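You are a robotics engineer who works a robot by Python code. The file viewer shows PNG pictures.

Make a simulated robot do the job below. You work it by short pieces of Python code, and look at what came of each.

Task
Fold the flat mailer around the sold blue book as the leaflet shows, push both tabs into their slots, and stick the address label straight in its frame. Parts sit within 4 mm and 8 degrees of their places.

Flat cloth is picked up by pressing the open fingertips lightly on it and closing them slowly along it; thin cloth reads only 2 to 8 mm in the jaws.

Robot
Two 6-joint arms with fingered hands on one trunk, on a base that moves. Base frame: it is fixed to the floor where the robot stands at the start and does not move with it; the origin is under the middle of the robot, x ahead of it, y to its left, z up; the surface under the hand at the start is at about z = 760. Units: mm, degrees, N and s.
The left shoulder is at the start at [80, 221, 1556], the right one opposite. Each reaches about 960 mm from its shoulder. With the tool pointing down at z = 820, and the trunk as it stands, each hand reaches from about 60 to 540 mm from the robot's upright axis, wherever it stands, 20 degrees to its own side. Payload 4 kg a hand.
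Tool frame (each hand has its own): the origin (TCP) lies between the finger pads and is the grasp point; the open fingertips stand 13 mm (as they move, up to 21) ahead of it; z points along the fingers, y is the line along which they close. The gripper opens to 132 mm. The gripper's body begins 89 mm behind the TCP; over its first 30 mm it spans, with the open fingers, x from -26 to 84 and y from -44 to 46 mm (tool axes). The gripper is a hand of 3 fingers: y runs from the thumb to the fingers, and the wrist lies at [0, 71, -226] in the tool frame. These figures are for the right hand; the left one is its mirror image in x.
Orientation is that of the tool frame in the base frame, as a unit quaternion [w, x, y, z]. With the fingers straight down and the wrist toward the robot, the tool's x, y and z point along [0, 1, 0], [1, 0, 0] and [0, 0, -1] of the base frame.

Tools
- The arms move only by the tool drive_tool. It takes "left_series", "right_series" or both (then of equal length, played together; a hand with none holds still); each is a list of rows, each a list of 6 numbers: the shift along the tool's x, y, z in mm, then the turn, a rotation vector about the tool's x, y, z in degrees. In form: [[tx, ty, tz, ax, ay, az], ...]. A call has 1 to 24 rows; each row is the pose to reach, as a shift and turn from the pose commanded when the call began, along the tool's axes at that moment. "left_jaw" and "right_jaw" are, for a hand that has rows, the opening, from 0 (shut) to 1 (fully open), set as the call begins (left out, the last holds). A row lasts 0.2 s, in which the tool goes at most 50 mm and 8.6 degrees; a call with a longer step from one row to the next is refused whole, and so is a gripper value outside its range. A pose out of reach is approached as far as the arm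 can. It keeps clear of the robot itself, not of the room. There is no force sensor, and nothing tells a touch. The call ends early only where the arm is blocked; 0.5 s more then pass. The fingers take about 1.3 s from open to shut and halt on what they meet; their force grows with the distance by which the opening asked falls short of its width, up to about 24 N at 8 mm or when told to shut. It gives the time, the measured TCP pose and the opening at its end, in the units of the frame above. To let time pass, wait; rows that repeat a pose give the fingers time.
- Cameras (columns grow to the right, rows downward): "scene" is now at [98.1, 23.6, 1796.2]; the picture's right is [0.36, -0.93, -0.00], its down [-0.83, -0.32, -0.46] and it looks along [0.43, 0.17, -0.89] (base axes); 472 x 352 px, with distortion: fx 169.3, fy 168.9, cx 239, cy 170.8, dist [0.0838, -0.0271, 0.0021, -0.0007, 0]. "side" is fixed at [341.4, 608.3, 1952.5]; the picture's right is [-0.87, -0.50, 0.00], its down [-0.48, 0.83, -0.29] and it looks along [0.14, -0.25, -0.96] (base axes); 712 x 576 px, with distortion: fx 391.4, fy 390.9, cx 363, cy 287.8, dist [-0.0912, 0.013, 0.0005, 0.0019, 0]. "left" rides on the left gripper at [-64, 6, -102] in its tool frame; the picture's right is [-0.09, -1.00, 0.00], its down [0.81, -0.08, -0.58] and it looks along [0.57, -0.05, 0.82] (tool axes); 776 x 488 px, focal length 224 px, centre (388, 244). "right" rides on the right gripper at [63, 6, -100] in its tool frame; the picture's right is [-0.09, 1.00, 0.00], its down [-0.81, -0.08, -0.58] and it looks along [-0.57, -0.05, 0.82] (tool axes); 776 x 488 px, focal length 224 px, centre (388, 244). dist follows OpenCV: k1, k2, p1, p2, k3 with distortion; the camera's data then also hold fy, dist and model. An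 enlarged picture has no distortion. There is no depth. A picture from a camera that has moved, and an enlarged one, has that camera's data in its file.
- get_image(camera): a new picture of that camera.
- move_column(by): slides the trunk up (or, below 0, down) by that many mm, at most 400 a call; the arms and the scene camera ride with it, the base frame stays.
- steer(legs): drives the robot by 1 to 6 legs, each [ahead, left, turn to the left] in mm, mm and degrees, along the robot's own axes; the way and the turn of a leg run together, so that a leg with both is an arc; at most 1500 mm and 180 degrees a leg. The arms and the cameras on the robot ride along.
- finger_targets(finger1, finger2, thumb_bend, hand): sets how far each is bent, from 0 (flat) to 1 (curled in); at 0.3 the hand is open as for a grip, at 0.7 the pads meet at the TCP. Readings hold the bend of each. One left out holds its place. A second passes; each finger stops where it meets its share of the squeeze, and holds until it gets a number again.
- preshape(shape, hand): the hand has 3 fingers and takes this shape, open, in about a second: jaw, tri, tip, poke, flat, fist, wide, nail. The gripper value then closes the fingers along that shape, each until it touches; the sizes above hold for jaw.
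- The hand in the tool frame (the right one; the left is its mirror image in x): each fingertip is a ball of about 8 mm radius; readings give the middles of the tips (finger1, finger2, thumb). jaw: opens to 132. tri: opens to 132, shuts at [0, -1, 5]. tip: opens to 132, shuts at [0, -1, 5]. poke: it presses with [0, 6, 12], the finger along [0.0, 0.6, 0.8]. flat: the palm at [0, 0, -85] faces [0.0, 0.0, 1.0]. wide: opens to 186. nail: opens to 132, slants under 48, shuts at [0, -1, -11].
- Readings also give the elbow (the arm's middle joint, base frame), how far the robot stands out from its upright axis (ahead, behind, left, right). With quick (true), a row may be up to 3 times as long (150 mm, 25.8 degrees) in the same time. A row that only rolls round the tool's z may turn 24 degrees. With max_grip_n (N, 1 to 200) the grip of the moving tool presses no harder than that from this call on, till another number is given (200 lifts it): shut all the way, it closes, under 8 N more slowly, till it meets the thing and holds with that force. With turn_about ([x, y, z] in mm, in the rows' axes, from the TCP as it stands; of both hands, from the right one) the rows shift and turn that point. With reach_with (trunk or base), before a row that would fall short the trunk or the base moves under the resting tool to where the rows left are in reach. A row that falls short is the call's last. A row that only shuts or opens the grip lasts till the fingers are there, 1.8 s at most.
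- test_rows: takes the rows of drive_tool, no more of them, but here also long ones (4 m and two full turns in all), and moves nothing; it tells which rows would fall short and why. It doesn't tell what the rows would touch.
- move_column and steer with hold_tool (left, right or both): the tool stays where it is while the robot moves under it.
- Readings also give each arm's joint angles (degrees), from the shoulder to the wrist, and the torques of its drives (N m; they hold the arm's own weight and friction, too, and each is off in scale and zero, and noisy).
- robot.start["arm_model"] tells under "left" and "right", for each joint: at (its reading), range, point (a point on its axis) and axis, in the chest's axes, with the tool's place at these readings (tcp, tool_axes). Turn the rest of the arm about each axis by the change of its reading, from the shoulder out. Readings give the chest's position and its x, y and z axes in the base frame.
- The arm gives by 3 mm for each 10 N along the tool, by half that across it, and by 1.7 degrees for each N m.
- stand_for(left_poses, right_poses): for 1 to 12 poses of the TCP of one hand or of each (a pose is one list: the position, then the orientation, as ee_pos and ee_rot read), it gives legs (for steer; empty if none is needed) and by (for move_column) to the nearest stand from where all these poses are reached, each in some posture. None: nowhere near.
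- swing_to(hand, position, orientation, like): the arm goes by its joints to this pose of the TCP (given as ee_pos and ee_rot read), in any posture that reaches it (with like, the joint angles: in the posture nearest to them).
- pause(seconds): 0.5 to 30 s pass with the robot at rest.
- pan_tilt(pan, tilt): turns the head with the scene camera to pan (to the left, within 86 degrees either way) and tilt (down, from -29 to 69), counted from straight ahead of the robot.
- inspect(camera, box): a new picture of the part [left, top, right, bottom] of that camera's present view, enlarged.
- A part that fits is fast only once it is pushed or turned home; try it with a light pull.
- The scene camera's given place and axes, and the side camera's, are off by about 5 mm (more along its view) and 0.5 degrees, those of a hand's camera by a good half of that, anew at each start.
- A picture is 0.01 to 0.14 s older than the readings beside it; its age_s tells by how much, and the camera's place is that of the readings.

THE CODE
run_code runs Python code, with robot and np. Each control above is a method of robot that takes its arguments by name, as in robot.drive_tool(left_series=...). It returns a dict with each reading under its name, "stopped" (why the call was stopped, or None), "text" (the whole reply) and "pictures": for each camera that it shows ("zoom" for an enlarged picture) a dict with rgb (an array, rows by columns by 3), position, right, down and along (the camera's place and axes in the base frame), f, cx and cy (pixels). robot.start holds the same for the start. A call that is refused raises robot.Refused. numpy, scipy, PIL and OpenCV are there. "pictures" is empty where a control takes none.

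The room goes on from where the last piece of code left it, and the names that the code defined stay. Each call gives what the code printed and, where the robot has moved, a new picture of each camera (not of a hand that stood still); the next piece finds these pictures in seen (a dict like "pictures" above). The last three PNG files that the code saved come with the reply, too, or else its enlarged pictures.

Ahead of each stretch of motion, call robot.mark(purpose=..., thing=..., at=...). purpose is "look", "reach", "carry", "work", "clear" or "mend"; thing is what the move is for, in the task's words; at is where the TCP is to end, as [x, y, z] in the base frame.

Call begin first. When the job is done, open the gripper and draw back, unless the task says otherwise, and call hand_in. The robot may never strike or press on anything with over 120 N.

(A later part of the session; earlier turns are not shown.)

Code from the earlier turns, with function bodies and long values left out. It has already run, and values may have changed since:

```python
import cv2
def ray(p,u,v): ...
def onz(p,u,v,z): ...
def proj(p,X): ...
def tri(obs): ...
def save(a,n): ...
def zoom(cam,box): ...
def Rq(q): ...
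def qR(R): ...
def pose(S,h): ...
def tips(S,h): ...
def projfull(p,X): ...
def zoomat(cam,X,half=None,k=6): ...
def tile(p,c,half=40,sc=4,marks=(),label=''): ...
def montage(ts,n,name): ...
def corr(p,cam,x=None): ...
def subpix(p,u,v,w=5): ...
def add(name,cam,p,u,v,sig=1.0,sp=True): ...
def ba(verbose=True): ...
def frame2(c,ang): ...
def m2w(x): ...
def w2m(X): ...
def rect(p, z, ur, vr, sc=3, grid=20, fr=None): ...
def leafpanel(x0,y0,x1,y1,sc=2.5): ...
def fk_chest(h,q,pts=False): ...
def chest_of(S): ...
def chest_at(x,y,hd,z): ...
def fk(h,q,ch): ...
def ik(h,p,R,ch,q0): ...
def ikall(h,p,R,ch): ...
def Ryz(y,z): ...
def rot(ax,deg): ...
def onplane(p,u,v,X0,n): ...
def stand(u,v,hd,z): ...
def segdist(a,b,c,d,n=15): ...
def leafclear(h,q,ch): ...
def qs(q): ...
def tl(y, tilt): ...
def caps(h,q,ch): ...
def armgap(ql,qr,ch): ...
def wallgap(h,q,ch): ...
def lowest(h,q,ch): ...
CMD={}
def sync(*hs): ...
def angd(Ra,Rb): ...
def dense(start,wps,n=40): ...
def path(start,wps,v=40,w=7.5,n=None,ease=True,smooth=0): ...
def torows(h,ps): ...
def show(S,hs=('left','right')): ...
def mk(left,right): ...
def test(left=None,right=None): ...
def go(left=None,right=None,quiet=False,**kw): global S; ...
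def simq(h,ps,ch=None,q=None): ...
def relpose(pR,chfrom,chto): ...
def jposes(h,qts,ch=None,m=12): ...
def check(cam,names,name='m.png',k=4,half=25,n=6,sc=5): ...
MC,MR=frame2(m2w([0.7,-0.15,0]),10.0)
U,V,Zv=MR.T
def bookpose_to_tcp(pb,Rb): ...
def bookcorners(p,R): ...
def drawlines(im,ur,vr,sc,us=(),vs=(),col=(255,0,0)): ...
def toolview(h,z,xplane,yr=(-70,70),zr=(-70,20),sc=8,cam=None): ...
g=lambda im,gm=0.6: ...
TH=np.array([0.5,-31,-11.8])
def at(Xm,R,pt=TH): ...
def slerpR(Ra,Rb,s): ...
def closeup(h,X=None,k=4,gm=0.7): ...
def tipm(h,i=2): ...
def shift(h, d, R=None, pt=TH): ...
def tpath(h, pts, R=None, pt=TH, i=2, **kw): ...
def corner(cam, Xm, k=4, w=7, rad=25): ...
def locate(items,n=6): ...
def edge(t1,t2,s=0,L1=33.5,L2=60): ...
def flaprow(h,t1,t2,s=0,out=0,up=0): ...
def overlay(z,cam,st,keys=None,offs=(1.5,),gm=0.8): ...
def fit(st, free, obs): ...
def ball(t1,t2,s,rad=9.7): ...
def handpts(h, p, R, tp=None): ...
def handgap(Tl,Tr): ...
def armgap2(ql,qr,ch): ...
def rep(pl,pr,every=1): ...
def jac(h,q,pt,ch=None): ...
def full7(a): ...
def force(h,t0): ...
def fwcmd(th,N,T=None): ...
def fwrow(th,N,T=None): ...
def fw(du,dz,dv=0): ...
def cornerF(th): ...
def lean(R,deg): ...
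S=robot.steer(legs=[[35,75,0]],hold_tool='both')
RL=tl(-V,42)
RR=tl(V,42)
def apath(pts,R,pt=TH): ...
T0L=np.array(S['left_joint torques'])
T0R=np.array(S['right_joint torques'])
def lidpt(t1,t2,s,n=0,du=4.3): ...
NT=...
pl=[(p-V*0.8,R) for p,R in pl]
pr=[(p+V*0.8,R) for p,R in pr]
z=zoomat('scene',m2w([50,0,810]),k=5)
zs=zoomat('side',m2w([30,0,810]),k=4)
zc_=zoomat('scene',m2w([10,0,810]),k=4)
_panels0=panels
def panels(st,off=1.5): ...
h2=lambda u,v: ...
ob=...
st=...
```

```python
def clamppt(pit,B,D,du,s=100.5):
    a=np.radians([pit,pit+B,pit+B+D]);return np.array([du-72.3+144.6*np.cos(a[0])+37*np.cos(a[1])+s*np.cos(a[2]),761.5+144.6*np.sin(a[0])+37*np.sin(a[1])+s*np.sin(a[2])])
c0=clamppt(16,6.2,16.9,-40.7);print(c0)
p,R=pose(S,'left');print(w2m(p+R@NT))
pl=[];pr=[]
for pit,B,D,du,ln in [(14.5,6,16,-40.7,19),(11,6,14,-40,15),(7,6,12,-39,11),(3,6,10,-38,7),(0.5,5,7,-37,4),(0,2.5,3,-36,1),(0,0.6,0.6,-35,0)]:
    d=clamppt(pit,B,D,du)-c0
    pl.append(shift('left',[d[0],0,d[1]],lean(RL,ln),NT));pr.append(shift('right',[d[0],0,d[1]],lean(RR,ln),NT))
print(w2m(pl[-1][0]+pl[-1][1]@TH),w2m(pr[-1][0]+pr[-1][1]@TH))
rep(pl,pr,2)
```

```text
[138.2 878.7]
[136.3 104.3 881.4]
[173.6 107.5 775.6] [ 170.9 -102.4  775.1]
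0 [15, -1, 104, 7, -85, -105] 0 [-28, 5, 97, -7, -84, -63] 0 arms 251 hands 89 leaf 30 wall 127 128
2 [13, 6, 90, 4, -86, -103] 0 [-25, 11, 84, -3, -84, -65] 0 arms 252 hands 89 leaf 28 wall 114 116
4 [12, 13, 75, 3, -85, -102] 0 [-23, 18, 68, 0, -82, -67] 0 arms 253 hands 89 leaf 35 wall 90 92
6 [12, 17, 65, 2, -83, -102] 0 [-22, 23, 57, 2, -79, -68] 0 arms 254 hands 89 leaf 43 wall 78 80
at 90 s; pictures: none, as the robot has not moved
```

```python
robot.mark(purpose="mend",thing="lid of the mailer",at=pl[-1][0].tolist())
pl+=[(pl[-1][0]+MR@[0,4,-3],RL),(pl[-1][0]+MR@[0,12,-1],RL)];pr+=[(pr[-1][0]+MR@[0,-5,-3],RR),(pr[-1][0]+MR@[0,-13,-2],RR)]
go(pl,pr)
T0R=np.array(S['right_joint torques']);print(tipm('left'),tipm('right'))
zs=zoomat('side',m2w([30,0,790]),k=4);save(zs['rgb'],'a.png')
zc_=zoomat('scene',m2w([10,0,790]),k=4);save(cv2.resize(zc_['rgb'],None,fx=2,fy=2,interpolation=cv2.INTER_CUBIC),'b.png')
```

```text
left m [172.9  89.2 787.3] err [-0.2  0.6  0.8] ang 0.1 w 44.0 q [14, 16, 67, 2, -83, -104] tips [[-11.6, 30.4, -10.5], [12.0, 29.5, -11.6], [0.1, -31.5, -12.3]]
right m [171.4 -82.5 785.6] err [0.  2.  0.5] ang 0.3 w 43.0 q [-22, 21, 60, 2, -80, -69] tips [[11.8, 28.7, -10.7], [-12.5, 29.5, -11.3], [0.4, -29.7, -11.7]]
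t 93.2 stopped None chest [168.1, 149.7, 1431.4] base [163.7, 149.7, 9.8]
[172.9 120.8 775.4] [ 171.1 -112.4  774.4]
at 93 s; pictures: scene, right, left, side, a.png, b.png
```

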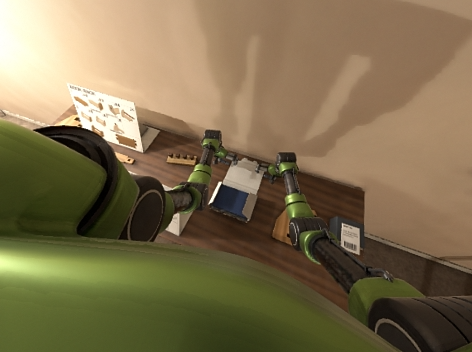

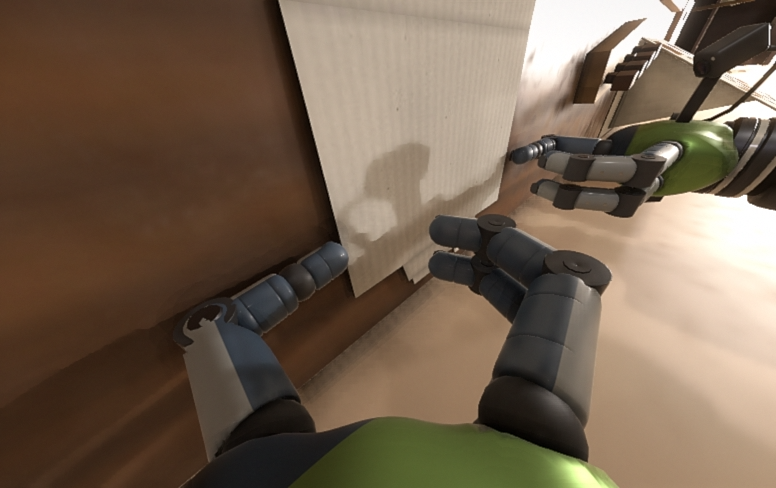

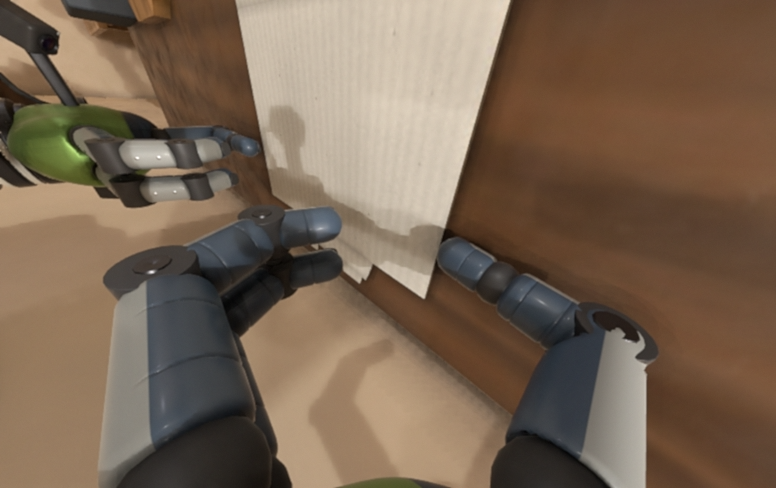

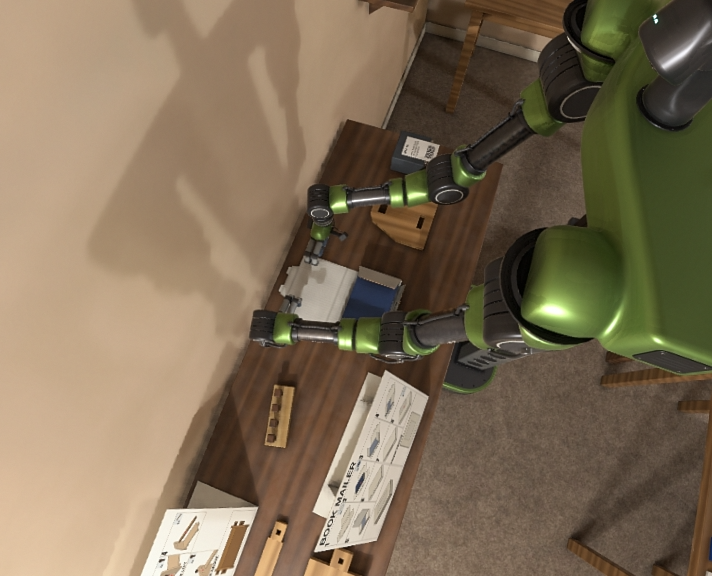

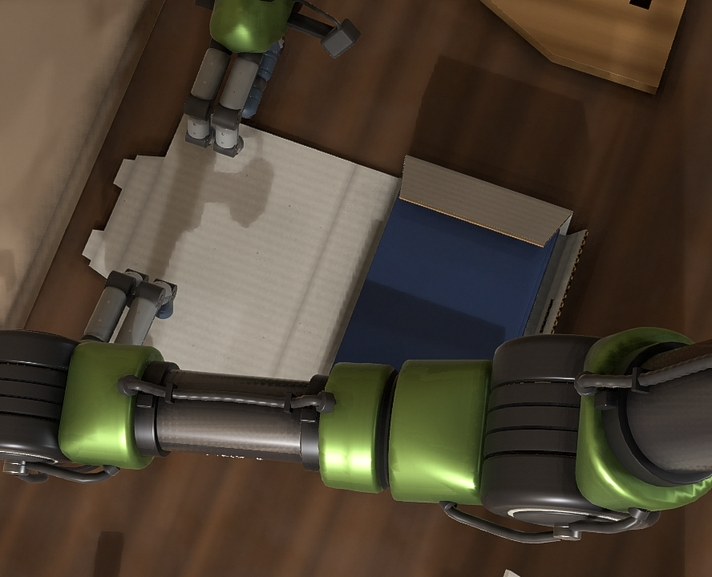

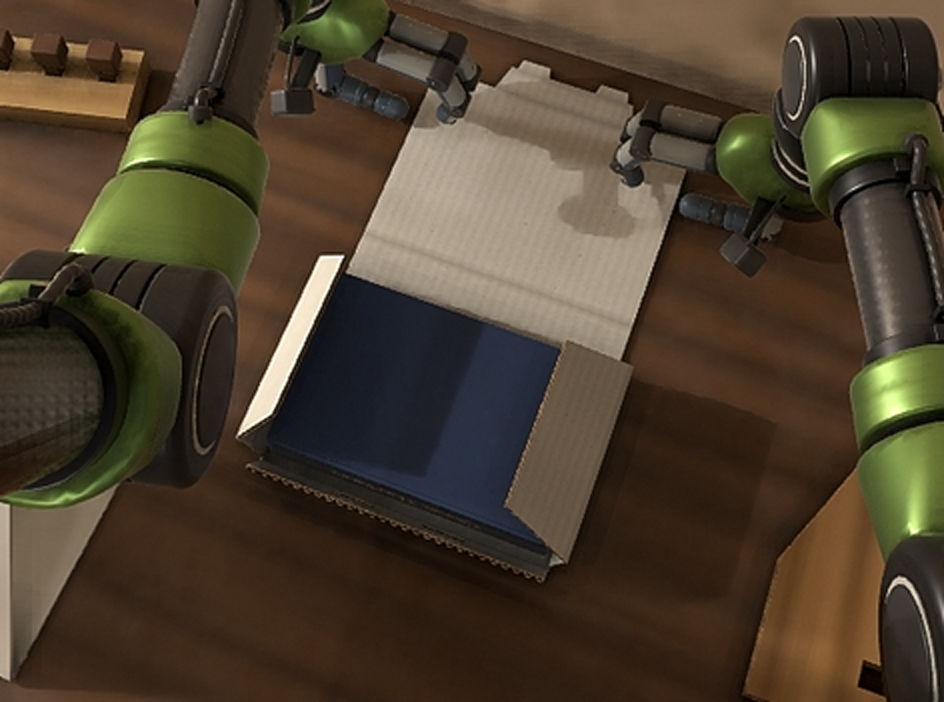

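```python
pL=robot.get_image(camera='left')['pictures']['left'];pR=robot.get_image(camera='right')['pictures']['right']
ob=[(zs,'side','K',0,1.5,165,157),(zs,'side','TL',2,1.5,82,254),(zs,'side','TR',1,1.5,124,159),(zs,'side','R2',3,-1.5,406,155),(zs,'side','R2',0,-1.5,571,210),(zs,'side','R2',1,-1.5,543,244),(zs,'side','R2',2,-1.5,400,195),(zs,'side','F',1,-1.5,588,231),
 (zc_,'scene','R2',3,-1.5,*h2(633,365)),(zc_,'scene','R2',0,-1.5,*h2(566,563)),(zc_,'scene','R2',1,-1.5,*h2(508,504)),(zc_,'scene','R2',2,-1.5,*h2(567,341)),(zc_,'scene','F',1,-1.5,*h2(543,582)),(zc_,'scene','F',2,-1.5,*h2(246,467)),(zc_,'scene','L2',0,-1.5,*h2(236,436)),(zc_,'scene','L2',3,-1.5,*h2(319,256)),(zc_,'scene','L2',2,-1.5,*h2(343,255)),(zc_,'scene','L2',1,-1.5,*h2(272,412)),(zc_,'scene','book',2,1.5,*h2(347,273)),(zc_,'scene','book',1,1.5,*h2(267,446)),
 (pL,'left','D',2,1.5,425,299),(pR,'right','D',1,1.5,356,297)]
st=fit(dict(st,pit=0,du=-35,B=0,D=0),['du','dv','yaw','D','F','R1','R2','L1','L2','ku','kv'],ob)
print(panels(st)['D'])
def ballf(side,t1,t2,s):
    b=ball(t1,t2,s);return np.array([side*b[0]+st['dv'],b[1]])
print(ballf(1,st['L1'],st['L2'],40),ballf(-1,st['R1'],st['R2'],40))
```

```text
{'du': -36.6, 'dv': 2.4, 'yaw': -0.2, 'D': 0.3, 'F': 68.7, 'R1': 75.1, 'R2': 64.2, 'L1': 68.9, 'L2': 50.0, 'ku': -1.2, 'kv': -4.6} res mm [-0.8 -0.3 -0.9  0.1 -1.1 -0.3 -0.6 -0.9  1.5  0.2  0.3 -0.6 -0.3 -0.5 -0.4 -1.2 -0.   0.3 -0.4  0.2 -1.4  0.8 -0.1 -1.  -0.6  0.1 -1.4  0.1 -0.9  0.9  0.6
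 -0.5  0.6 -0.5 -0.5  0.2 -1.   1.5  1.  -1.4  0.3 -2.6  0.5  1. ]
[[  72.4 -101.9  763. ]
 [ 221.7 -102.4  763.7]
 [ 222.4  105.6  763.7]
 [  73.1  106.1  763. ]]
[108.  832.3] [-86.6 827.1]
at 93 s; pictures: none, as the robot has not moved
```

```python
RH=lean(tl(-V,3),35)
THJ=np.array([0,-69,4.]);THW=np.array([0,-101,-12.])
HOLD=at([-69,71.5,803.5],RH,THJ)
HOV=at([-79,111,851],RH,THW);print(w2m(HOLD[0]),w2m(HOV[0]))
R0=CMD['left'][1]
wl=apath([[165,118,810],[90,85,880]],[R0,slerpR(R0,RH,.45)])+[(m2w([-30,25,888]),slerpR(R0,RH,.9)),HOV]
pl=path(CMD['left'],wl,v=42,smooth=8)
rep(pl,None,2);test(pl,None)
q,e=ik('left',*HOLD,chest_of(S),[-50,-25,0,100,-50,-95,-10]);print(qs(q),e)
```

```text
[-73.4   2.8 809.7] [-75.2   9.5 845.5]
0 [13, 16, 71, 2, -87, -103] 0 [-22, 21, 60, 2, -80, -69] 0 arms 277 hands 114 leaf 37 wall 83 83
2 [9, 3, 96, -5, -91, -96] 0 [-22, 21, 60, 2, -80, -69] 0 arms 244 hands 105 leaf 41 wall 137 83
4 [-1, -12, 116, -18, -89, -85] 0 [-22, 21, 60, 2, -80, -69] 0 arms 221 hands 114 leaf 83 wall 196 83
6 [-20, -27, 126, -36, -86, -62] 0 [-22, 21, 60, 2, -80, -69] 0 arms 195 hands 155 leaf 119 wall 268 83
8 [-48, -34, 122, -47, -96, -32] 0 [-22, 21, 60, 2, -80, -69] 0 arms 172 hands 180 leaf 128 wall 330 83
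9 [-55, -34, 119, -47, -100, -25] 0 [-22, 21, 60, 2, -80, -69] 0 arms 172 hands 188 leaf 135 wall 345 83
every row is in reach
left fingertips at the last pose, as now bent (base frame): [[421.0, 317.0, 848.0], [440.0, 321.0, 863.0], [421.0, 379.0, 854.0]]
[-56, -32, 112, -46, -97, -21] 1.3994713534857393e-08
at 93 s; pictures: scene, side
```

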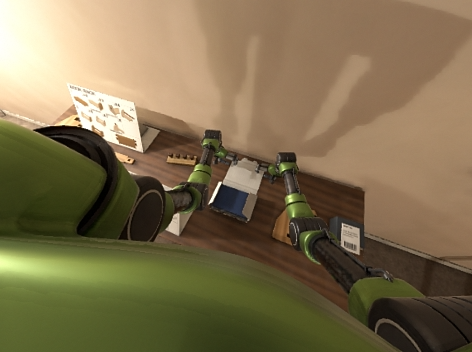

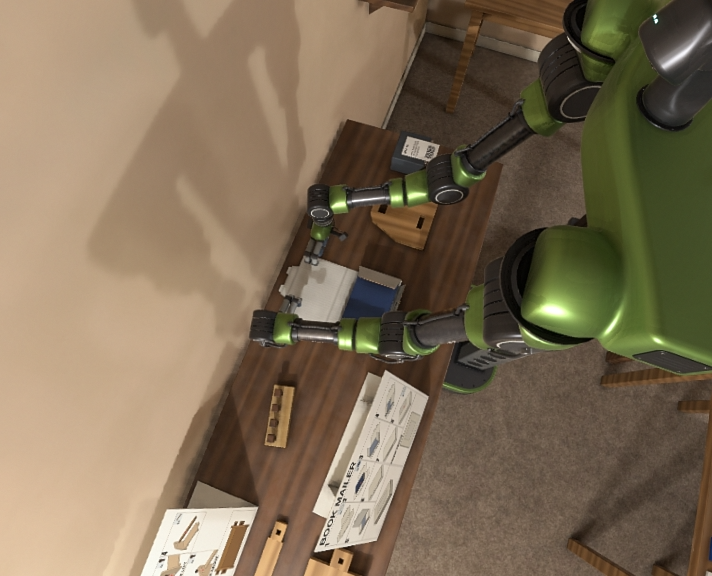

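```python
HOV2=(HOV[0]+[0,0,25],RH)
wl=apath([[165,118,810],[90,85,880]],[R0,slerpR(R0,RH,.45)])+[(m2w([-30,25,890]),slerpR(R0,RH,.9)),HOV2]
pl=path(CMD['left'],wl,v=42,smooth=8)
robot.mark(purpose="reach",thing="side flaps of the mailer",at=HOLD[0].tolist())
go(pl,None)
S=robot.preshape(shape='wide',hand='left');print(w2m(tips(S,'left')))
T0L=np.array(S['left_joint torques'])
```

```text
left m [-76.1   7.8 870.6] err [-1.  -1.7  0.1] ang 0.3 w 44.0 q [-56, -35, 124, -47, -104, -27] tips [[-11.6, 30.4, -10.5], [12.0, 29.5, -11.6], [0.1, -31.5, -12.3]]
t 95.7 stopped None chest [165.5, 150.0, 1432.7] base [163.7, 149.8, 9.8]
[[-96.4 -92.9 877.7]
 [-76.2 -91.5 890.9]
 [-80.4 108.5 877.1]]
at 97 s; pictures: scene, left, side
```

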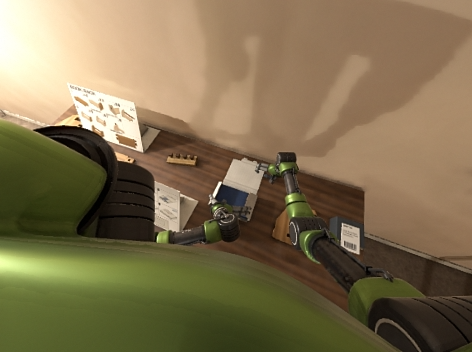

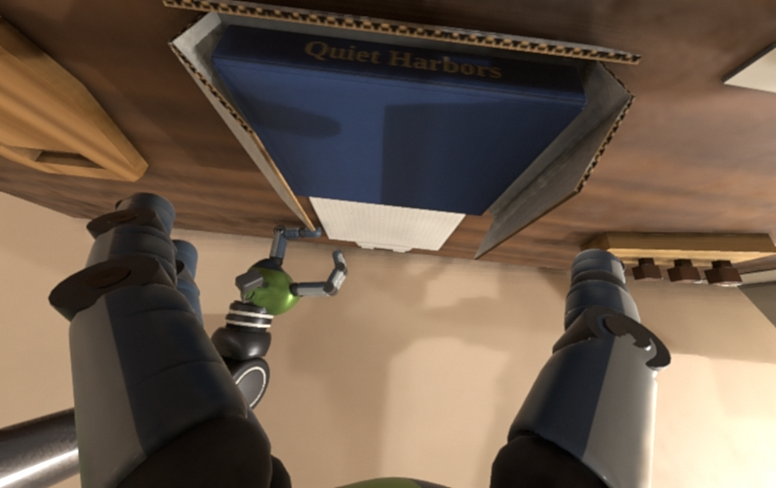

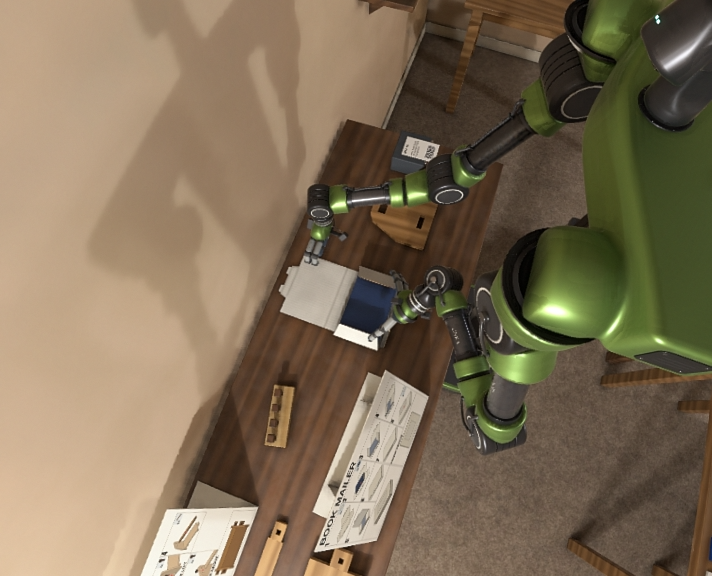

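```python
pL=robot.get_image(camera='left')['pictures']['left']
ob=[(pL,'left','book',0,1.5,212,57),(pL,'left','book',1,1.5,587,101),(pL,'left','book',2,1.5,481,215),(pL,'left','L2',0,-1.5,635,98),(pL,'left','L2',1,-1.5,581,190),(pL,'left','L2',2,-1.5,476,260),(pL,'left','R2',0,-1.5,168,44),(pL,'left','R2',1,-1.5,246,130),(pL,'left','R2',2,-1.5,311,232),(pL,'left','F',2,-1.5,641,58),(pL,'left','D',2,1.5,440,250),(pL,'left','base',1,1.5,600,64),(pL,'left','base',0,1.5,214,14)]
st=fit(st,['du','dv','yaw','F','R1','R2','L1','L2','ku','kv'],ob)
save(cv2.resize(overlay(pL,'left',st,offs=(-1.5,))[:300,100:700],None,fx=2.5,fy=2.5),'a.png')
```

```text
{'du': -33.9, 'dv': 7.0, 'yaw': 0.1, 'F': 66.3, 'R1': 62.6, 'R2': 75.8, 'L1': 65.8, 'L2': 54.5, 'ku': -1.4, 'kv': -2.2} res mm [ 0.4  0.2 -0.3 -0.2 -0.  -1.2  0.2  1.1 -1.4  1.1  1.4 -0.8  0.8  0.8  0.1  2.4 -0.8 -2.8  0.1  0.  -1.6 -1.3 -1.3 -4.8  3.1 -1.8]
at 97 s; pictures: a.png
```

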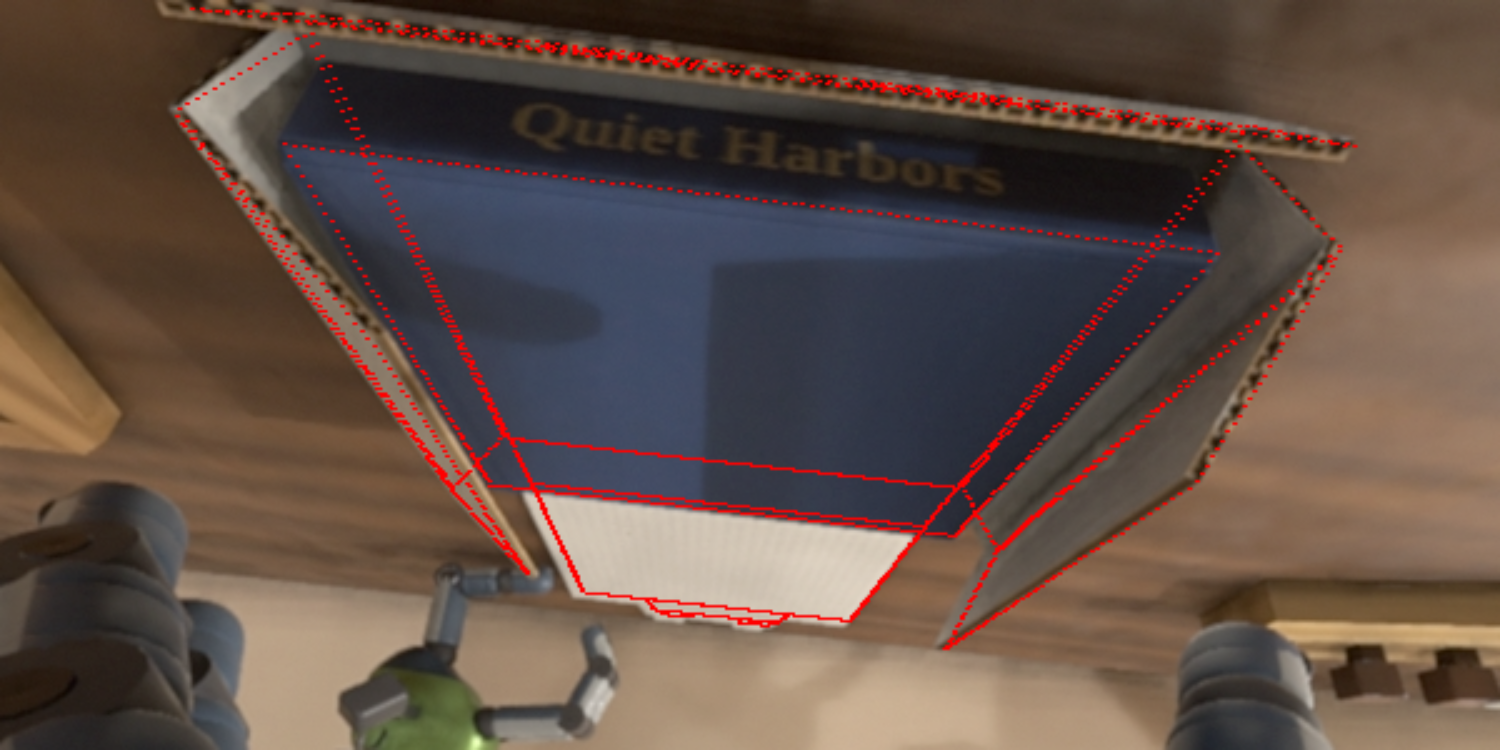

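```python
robot.mark(purpose="work",thing="side flaps of the mailer",at=HOLD[0].tolist())
go(path(CMD['left'],[shift('left',[15,1,-47])],v=22),None)
p,R=pose(S,'left');off=CMD['left'][0]-p
HOLD=at([-56,72,802],RH,THJ);T=(HOLD[0]+off,RH)
go(path(CMD['left'],[T],n=3,ease=False)+[T],None,left_jaw=116/186,max_grip_n=8)
print(w2m(tips(S,'left')),S['left_joint torques'],force('left',T0L))
```

```text
left m [-62.   10.8 824.1] err [-1.8  0.2  0.6] ang 0.1 w 185.6 q [-52, -33, 115, -47, -96, -25] tips [[-12.5, 102.0, -12.2], [11.5, 99.9, -12.4], [-0.5, -103.0, -15.5]]
t 97.9 stopped None chest [165.4, 150.1, 1432.7] base [163.7, 149.7, 9.8]
left m [-59.8   4.8 809.1] err [-1.3  1.7  1.5] ang 0.3 w 170.0 q [-53, -31, 112, -47, -96, -23] tips [[-12.2, 90.8, -6.2], [12.6, 79.0, 2.2], [0.3, -100.0, -10.8]]
t 99.3 stopped None chest [165.1, 149.9, 1432.7] base [163.7, 149.7, 9.8]
[[-75.7 -85.6 810.9]
 [-50.2 -74.2 817.7]
 [-63.2 105.2 814. ]] [-0.42, -1.39, -0.66, 6.11, -0.62, 0.01, -0.02] [ 0.1 -0.5 -1.6]
at 99 s; pictures: scene, left, side
```

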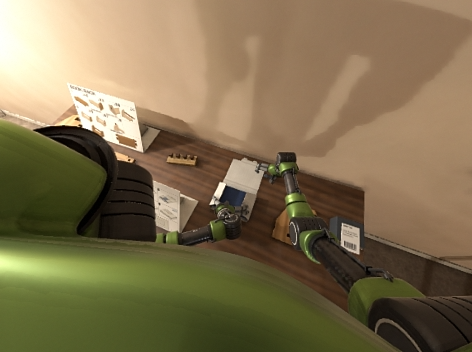

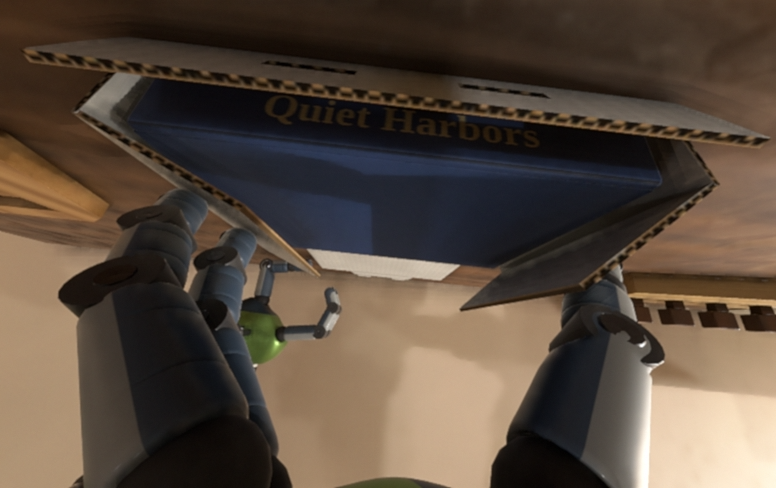

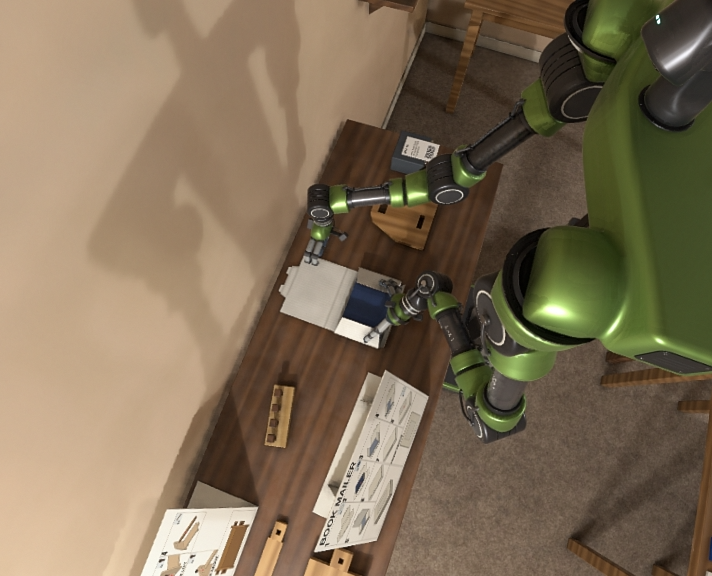

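```python
zs=zoomat('side',m2w([30,0,780]),k=4)
zc_=zoomat('scene',m2w([30,0,780]),k=4)
pl=robot.get_image(camera='left')['pictures']['left'];pr=robot.get_image(camera='right')['pictures']['right']
save(g(zs['rgb'],.8),'a.png');save(g(zc_['rgb'],.8),'b.png');save(np.vstack([g(pl['rgb'],.8),g(pr['rgb'],.8)]),'c.png')
print(st)
```

```text
{'du': np.float64(-33.88479020436445), 'dv': np.float64(6.970672369517516), 'yaw': np.float64(0.08025477816822989), 'L1': np.float64(65.76609216000281), 'L2': np.float64(54.46025143615332), 'R1': np.float64(62.56216064126121), 'R2': np.float64(75.77040498567797), 'F': np.float64(66.30619771060219), 'B': 0, 'D': np.float64(0.2855181654445624), 'K': 0, 'TL': 0, 'TR': 0, 'pit': 0, 'ku': np.float64(-1.4250154162850193), 'kv': np.float64(-2.230488751808135)}
at 100 s; pictures: a.png, b.png, c.png
```

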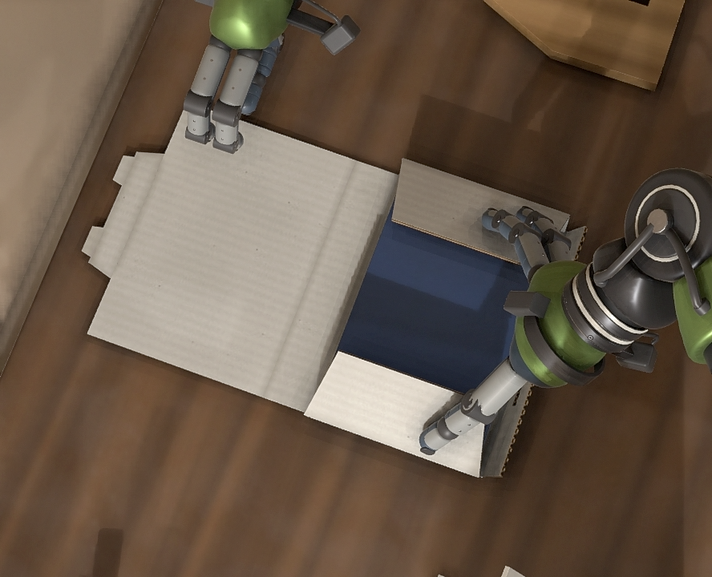

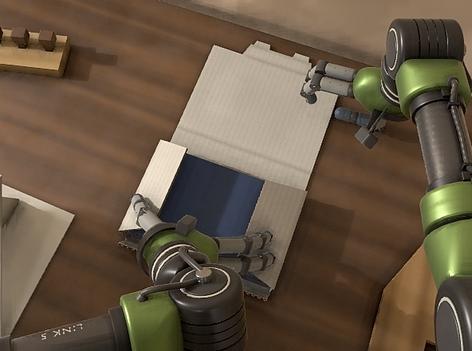

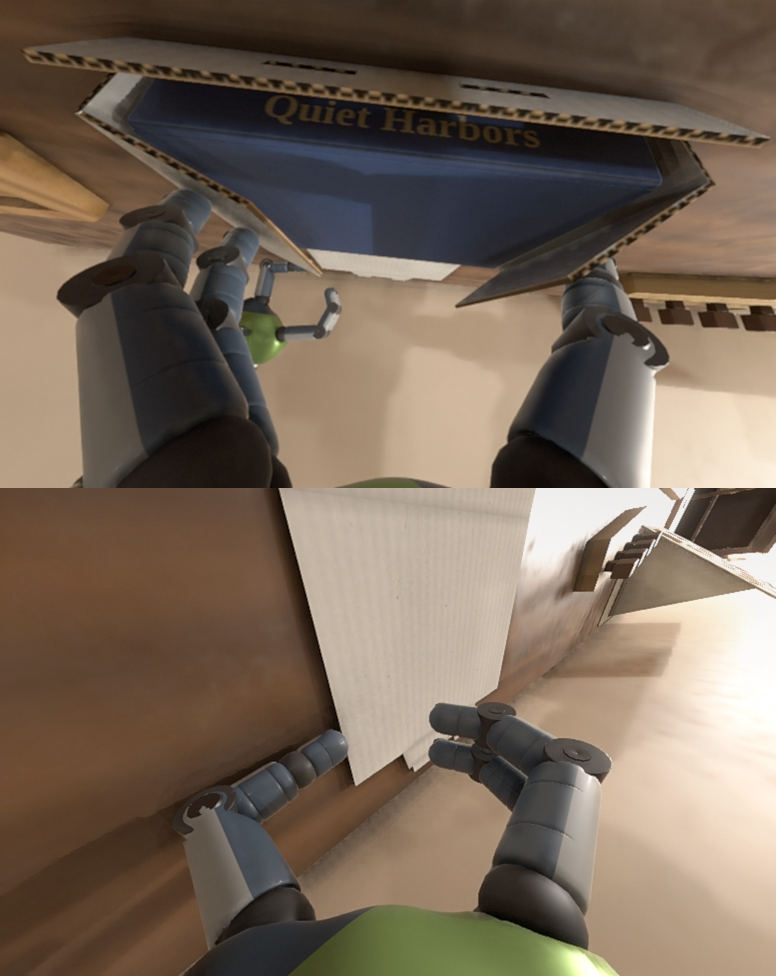

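```python
print(w2m(CMD['left'][0]), NT, HOLD if 'HOLD' in globals() else None)
robot.mark(purpose='work',thing='side flaps of the mailer',at=[float(x) for x in CMD['left'][0]])
go(left=[CMD['left']],left_jaw=116/186,max_grip_n=200)
print([np.round(tipm('left',i),1) for i in range(3)], S['left_grip_width'])
print(force('left',T0L))
zs=zoomat('side',m2w([-20,0,780]),k=6)
pl=robot.get_image(camera='left')['pictures']['left']
save(g(zs['rgb'],.8),'a.png');save(g(pl['rgb'],.8),'b.png')
```

```text
[-58.5   3.1 807.6] [  0.5 -31.3  -0.5] (array([449.4, 345.5, 808.2]), array([[ 0.8,  0.1,  0.6],
       [ 0.1, -1. ,  0. ],
       [ 0.6,  0. , -0.8]]))
left m [-59.8   4.7 809.2] err [-1.3  1.6  1.6] ang 0.3 w 158.1 q [-53, -31, 112, -47, -96, -23] tips [[-11.6, 86.4, -3.1], [12.2, 72.7, 5.0], [-0.2, -94.2, -9.2]]
t 100.5 stopped None chest [165.1, 149.9, 1432.7] base [163.7, 149.7, 9.8]
[array([-73.3, -81.5, 808.6]), array([-48.8, -68.1, 815.1]), array([-62.8,  99.2, 812.8])] 158.1
[ 0.8 -0.9 -1.8]
at 101 s; pictures: scene, left, side, a.png, b.png
```

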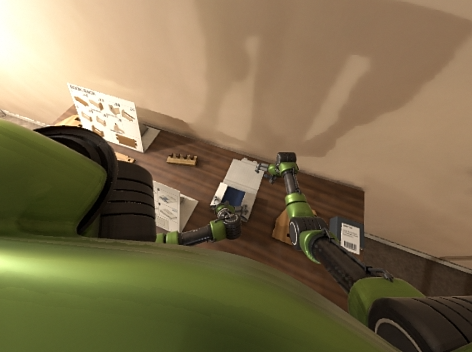

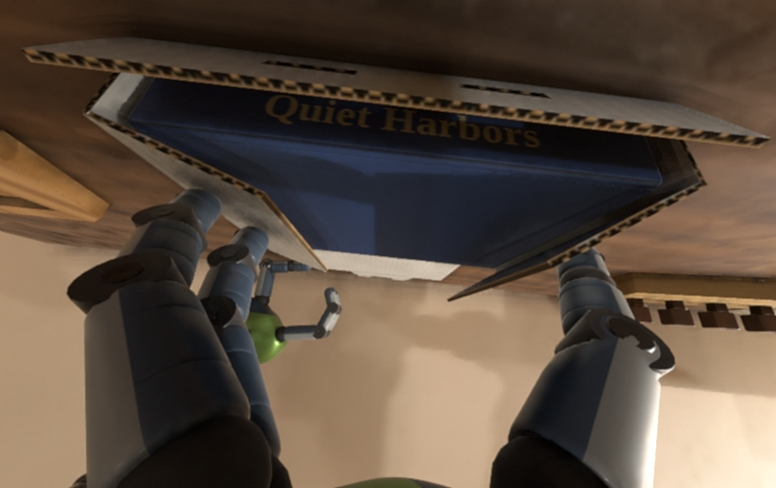

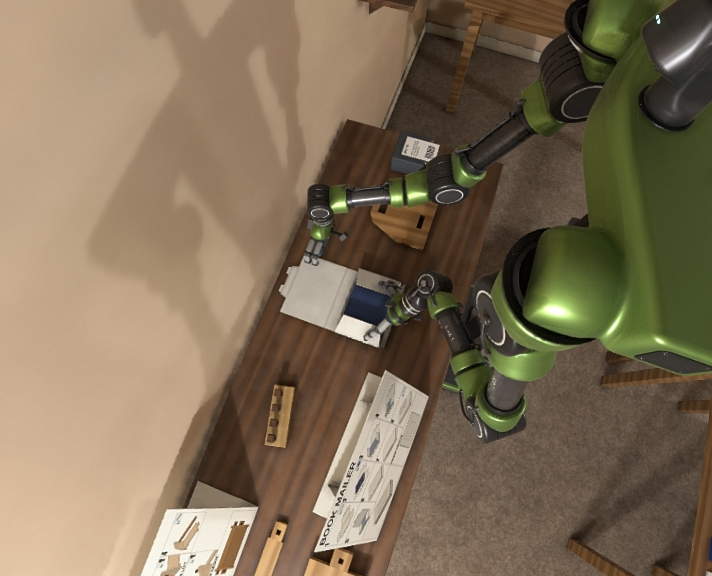

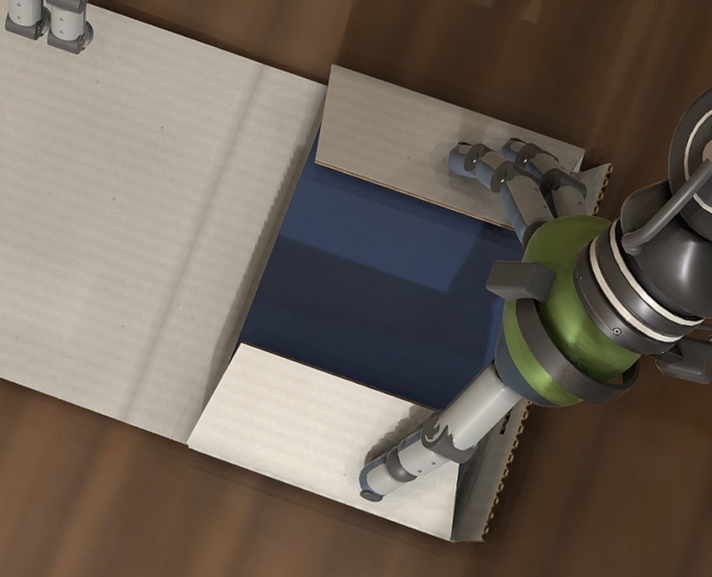

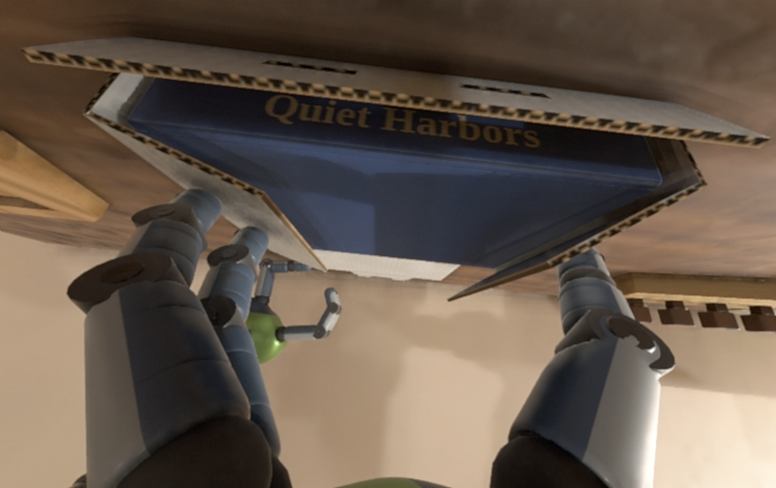

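```python
print(S['left_bend'])
S=robot.finger_targets(finger1=0.33,finger2=0.33,thumb_bend=0.33,hand='left')
show(S,['left']);print(S['left_bend'])
print([np.round(tipm('left',i),1) for i in range(3)], S['left_grip_width'])
print(force('left',T0L))
zs=zoomat('side',m2w([-20,0,780]),k=6)
pl=robot.get_image(camera='left')['pictures']['left']
save(g(zs['rgb'],.8),'a.png');save(g(pl['rgb'],.8),'b.png')
```

```text
[0.18, 0.3, 0.31]
left m [-60.8   2.9 810.8] err [-2.3 -0.1  3.2] ang 0.4 w 134.9 q [-53, -31, 112, -47, -96, -23] tips [[-11.9, 72.8, 4.1], [11.8, 68.5, 5.1], [0.9, -76.8, 1.8]]
t 103.1 stopped None chest [165.7, 149.4, 1430.0] base [163.7, 149.7, 9.8]
[0.31, 0.33, 0.33]
[array([-69.9, -70. , 803.6]), array([-49.9, -65.7, 816.2]), array([-57.2,  79.6, 806.7])] 134.9
[ 0.2 -0.3 -6. ]
at 103 s; pictures: scene, left, side, a.png, b.png
```

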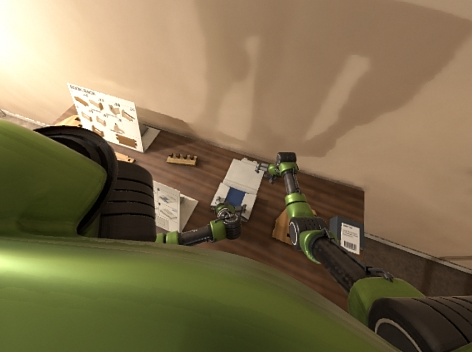

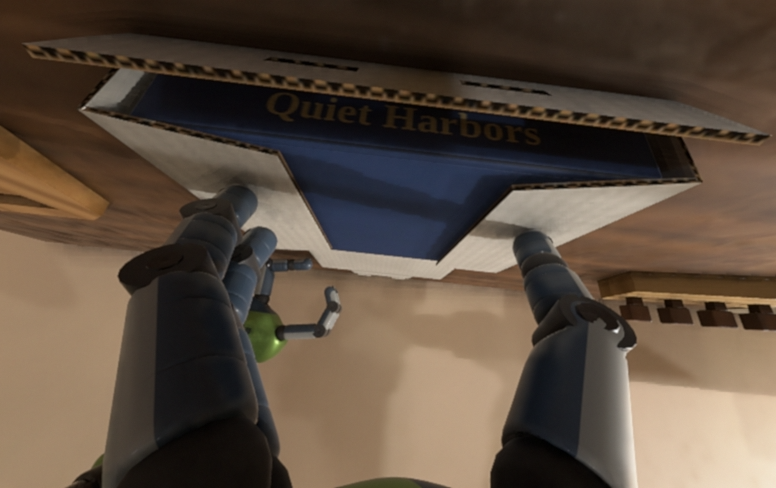

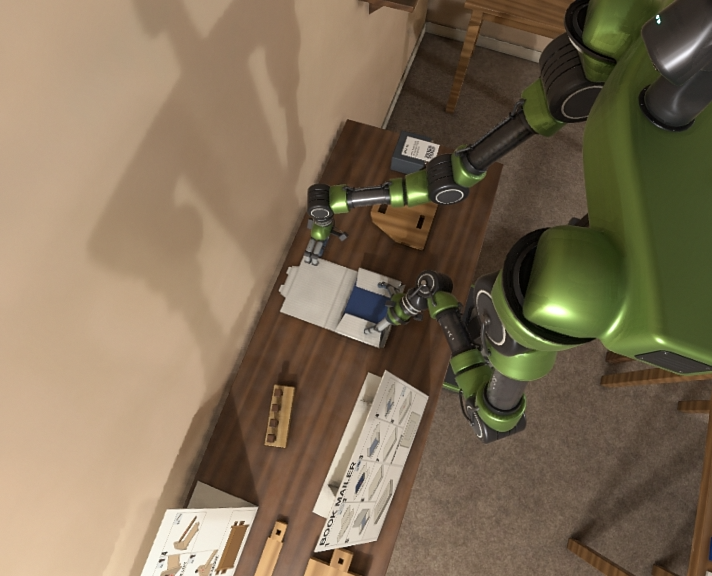

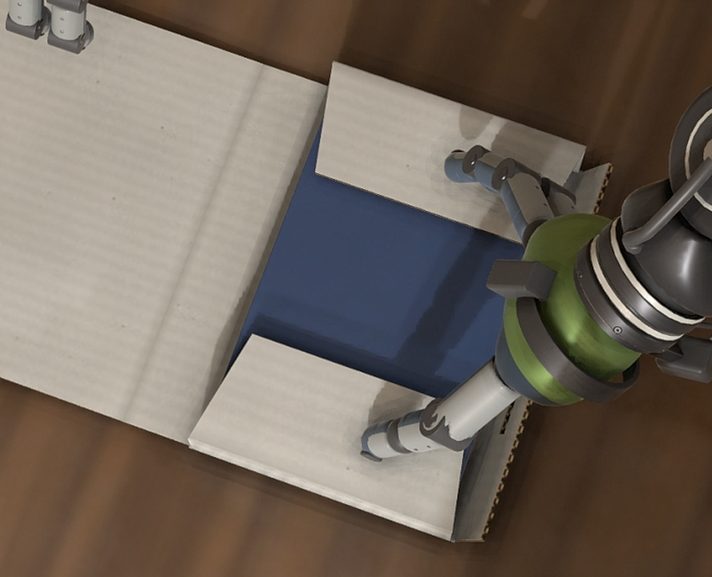

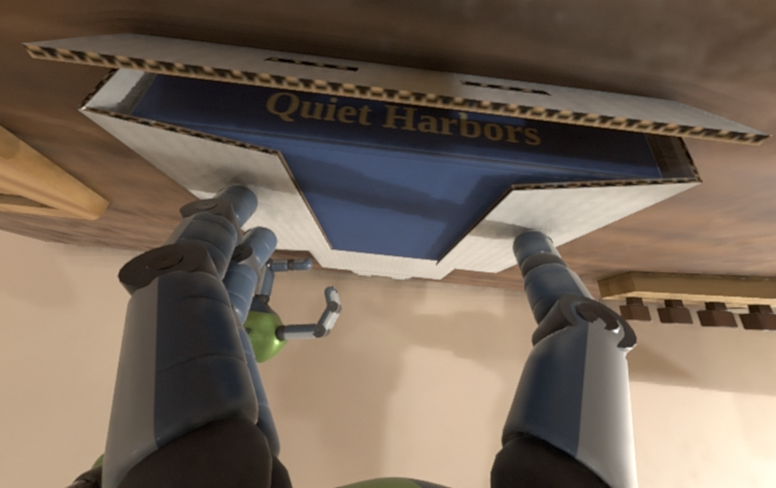

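```python
st.update(du=-36.3,dv=2.4,yaw=0,L1=80,L2=95,R1=75,R2=105,F=67,ku=1.2,kv=0)
zl=zoom('left',[0,0,388,244]);zr=zoom('left',[388,20,776,264])
save(np.vstack([overlay(zl,'left',st),overlay(zr,'left',st)]),'a.png')
save(overlay(zs,'side',st),'b.png')
```

```text
at 103 s; pictures: a.png, b.png
```

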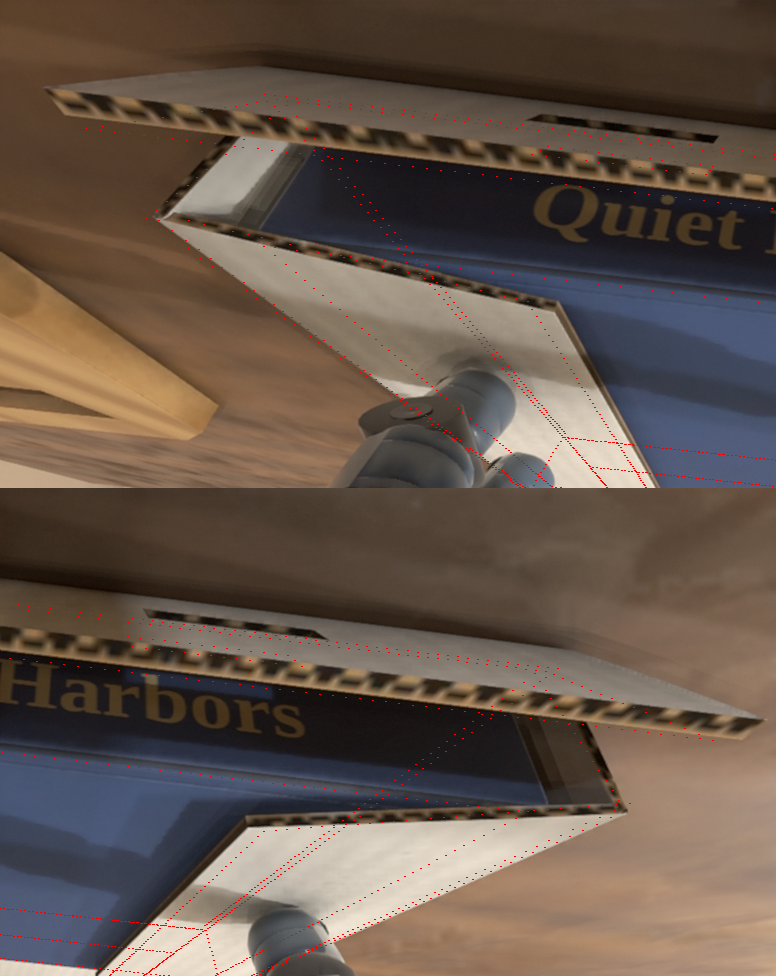

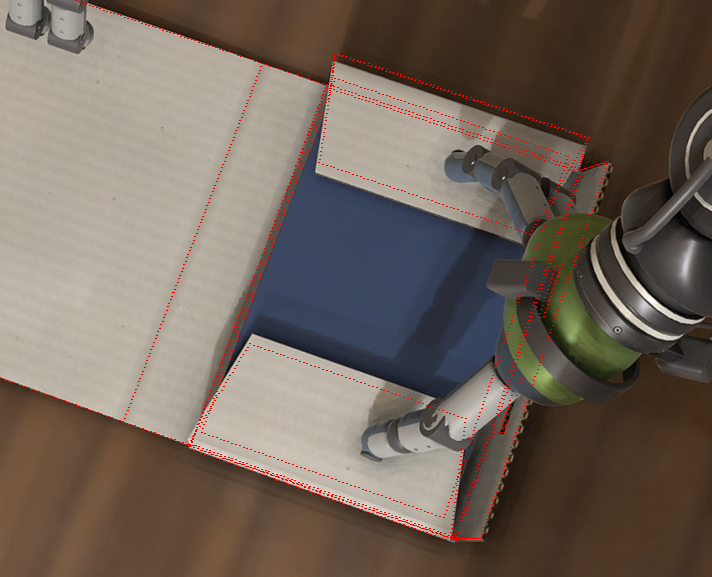

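```python
obs=[(zs,'side','R2',3,-1.5,334,62),(zs,'side','R2',2,-1.5,315.5,173),(zs,'side','R2',0,-1.5,585,147),
(zs,'side','L2',2,-1.5,251,334),(zs,'side','L2',3,-1.5,191,440),(zs,'side','L2',0,-1.5,451,533),
(zl,'left','R2',0,-1.5,160,220),(zl,'left','R2',1,-1.5,555,311),(zr,'left','L2',1,-1.5,246,339),(zr,'left','L2',0,-1.5,626,325),
(zl,'left','F',1,-1.5,45,89),(zr,'left','F',2,-1.5,765,231),(zs,'side','F',1,-1.5,611,163),(zs,'side','F',2,-1.5,484,541),
(zs,'side','B',0,1.5,327,85),(zs,'side','B',3,1.5,188,444)]
st=fit(st,['du','dv','yaw','L1','L2','R1','R2','F'],obs)
print(tipm('right'),w2m(CMD['right'][0]),w2m(pose(S,'right')[0]))
```

```text
{'du': -37.2, 'dv': 2.7, 'yaw': -0.1, 'L1': 87.4, 'L2': 90.4, 'R1': 86.0, 'R2': 95.5, 'F': 66.5} res mm [-0.6 -0.2  0.3 -0.1  0.7 -0.1  1.1  1.  -1.2 -0.4  1.   0.1  0.2  0.8  0.  -0.   0.3  0.3 -0.7  0.4  1.  -0.  -2.1 -0.7  1.8  1.1  1.   0.6  0.5  0.3  1.3
  0.8]
[ 170.7 -112.8  774.9] [171.4 -84.5 785.1] [171.1 -82.8 786.1]
at 103 s; pictures: none, as the robot has not moved
```

```python
print([ (j['range']) for j in robot.start['arm_model']['right']['joints']] if 'joints' in robot.start['arm_model']['right'] else robot.start['arm_model']['right'].keys())
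DU=-37.2
def arc1(lid,s=99,Dmax=22):
    D=min(Dmax,lid*0.42);B=lid-D
    if B>90: B=90;D=lid-90
    return B,D
def ph1(lid,s=99):
    B,D=arc1(lid)
    tilt=np.interp(lid,[0,6,45,130],[42,42,72,75]);roll=np.interp(lid,[0,6,45,120],[0,2,22,85])
    n=np.interp(tilt,[42,75],[6.5,1.5])   # thumb centre on the inner side of the mid plane
    u,z=lidpt(B,D,s,-n,DU);v=np.interp(tilt,[42,60,75],[-105.5,-107,-107.5])
    return [u,v,z],lean(tl(V,tilt),roll)
L=[6,12,20,30,45,60,75,90,105,120]
W=[ph1(l) for l in L]
for l,w in zip(L,W): print(l,np.round(w[0],1))
wp=tpath('right',[w[0] for w in W],[w[1] for w in W])
rep(None,wp)
zz=closeup('right');save(zz,'a.png')
```

```text
dict_keys(['at', 'range', 'point', 'axis', 'slides', 'tcp', 'tool_axes'])
6 [ 169.8 -105.5  780.6]
12 [ 167.5 -105.9  792.2]
20 [ 162.7 -106.4  807.4]
30 [ 154.3 -107.   825.3]
45 [ 136.9 -107.4  849.2]
60 [ 112.1 -107.4  871. ]
75 [  81.3 -107.4  887.1]
90 [  47.2 -107.5  894.8]
105 [  12.4 -107.5  893.4]
120 [ -15.7 -107.5  883.5]
0 [-53, -31, 112, -47, -96, -23] 0 [-22, 20, 61, 1, -79, -68] 0 arms 163 hands 167 leaf 136 wall 333 84
1 [-53, -31, 112, -47, -96, -23] 0 [-21, 16, 68, 5, -77, -70] 0 arms 166 hands 166 leaf 136 wall 333 92
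2 [-53, -31, 112, -47, -96, -23] 0 [-19, 12, 75, 10, -74, -74] 0 arms 170 hands 166 leaf 136 wall 333 103
3 [-53, -31, 112, -47, -96, -23] 0 [-16, 7, 81, 17, -69, -80] 0 arms 177 hands 164 leaf 136 wall 333 111
4 [-53, -31, 112, -47, -96, -23] 0 [-12, 1, 85, 31, -62, -93] 0 arms 189 hands 160 leaf 136 wall 333 122
5 [-53, -31, 112, -47, -96, -23] 0 [-14, -7, 95, 31, -52, -98] 0 arms 191 hands 139 leaf 136 wall 333 137
6 [-53, -31, 112, -47, -96, -23] 0 [-17, -15, 101, 35, -38, -107] 0 arms 183 hands 107 leaf 136 wall 333 159
7 [-53, -31, 112, -47, -96, -23] 0 [-20, -22, 102, 46, -23, -124] 0 arms 166 hands 74 leaf 136 wall 333 187
8 [-53, -31, 112, -47, -96, -23] 0 [-25, -27, 101, 89, -11, -172] 8 arms 147 hands 45 leaf 136 wall 333 217
9 [-53, -31, 112, -47, -96, -23] 0 [-30, -28, 91, -14, 23, -74] 0 arms 144 hands 24 leaf 136 wall 333 243
at 103 s; pictures: a.png
```

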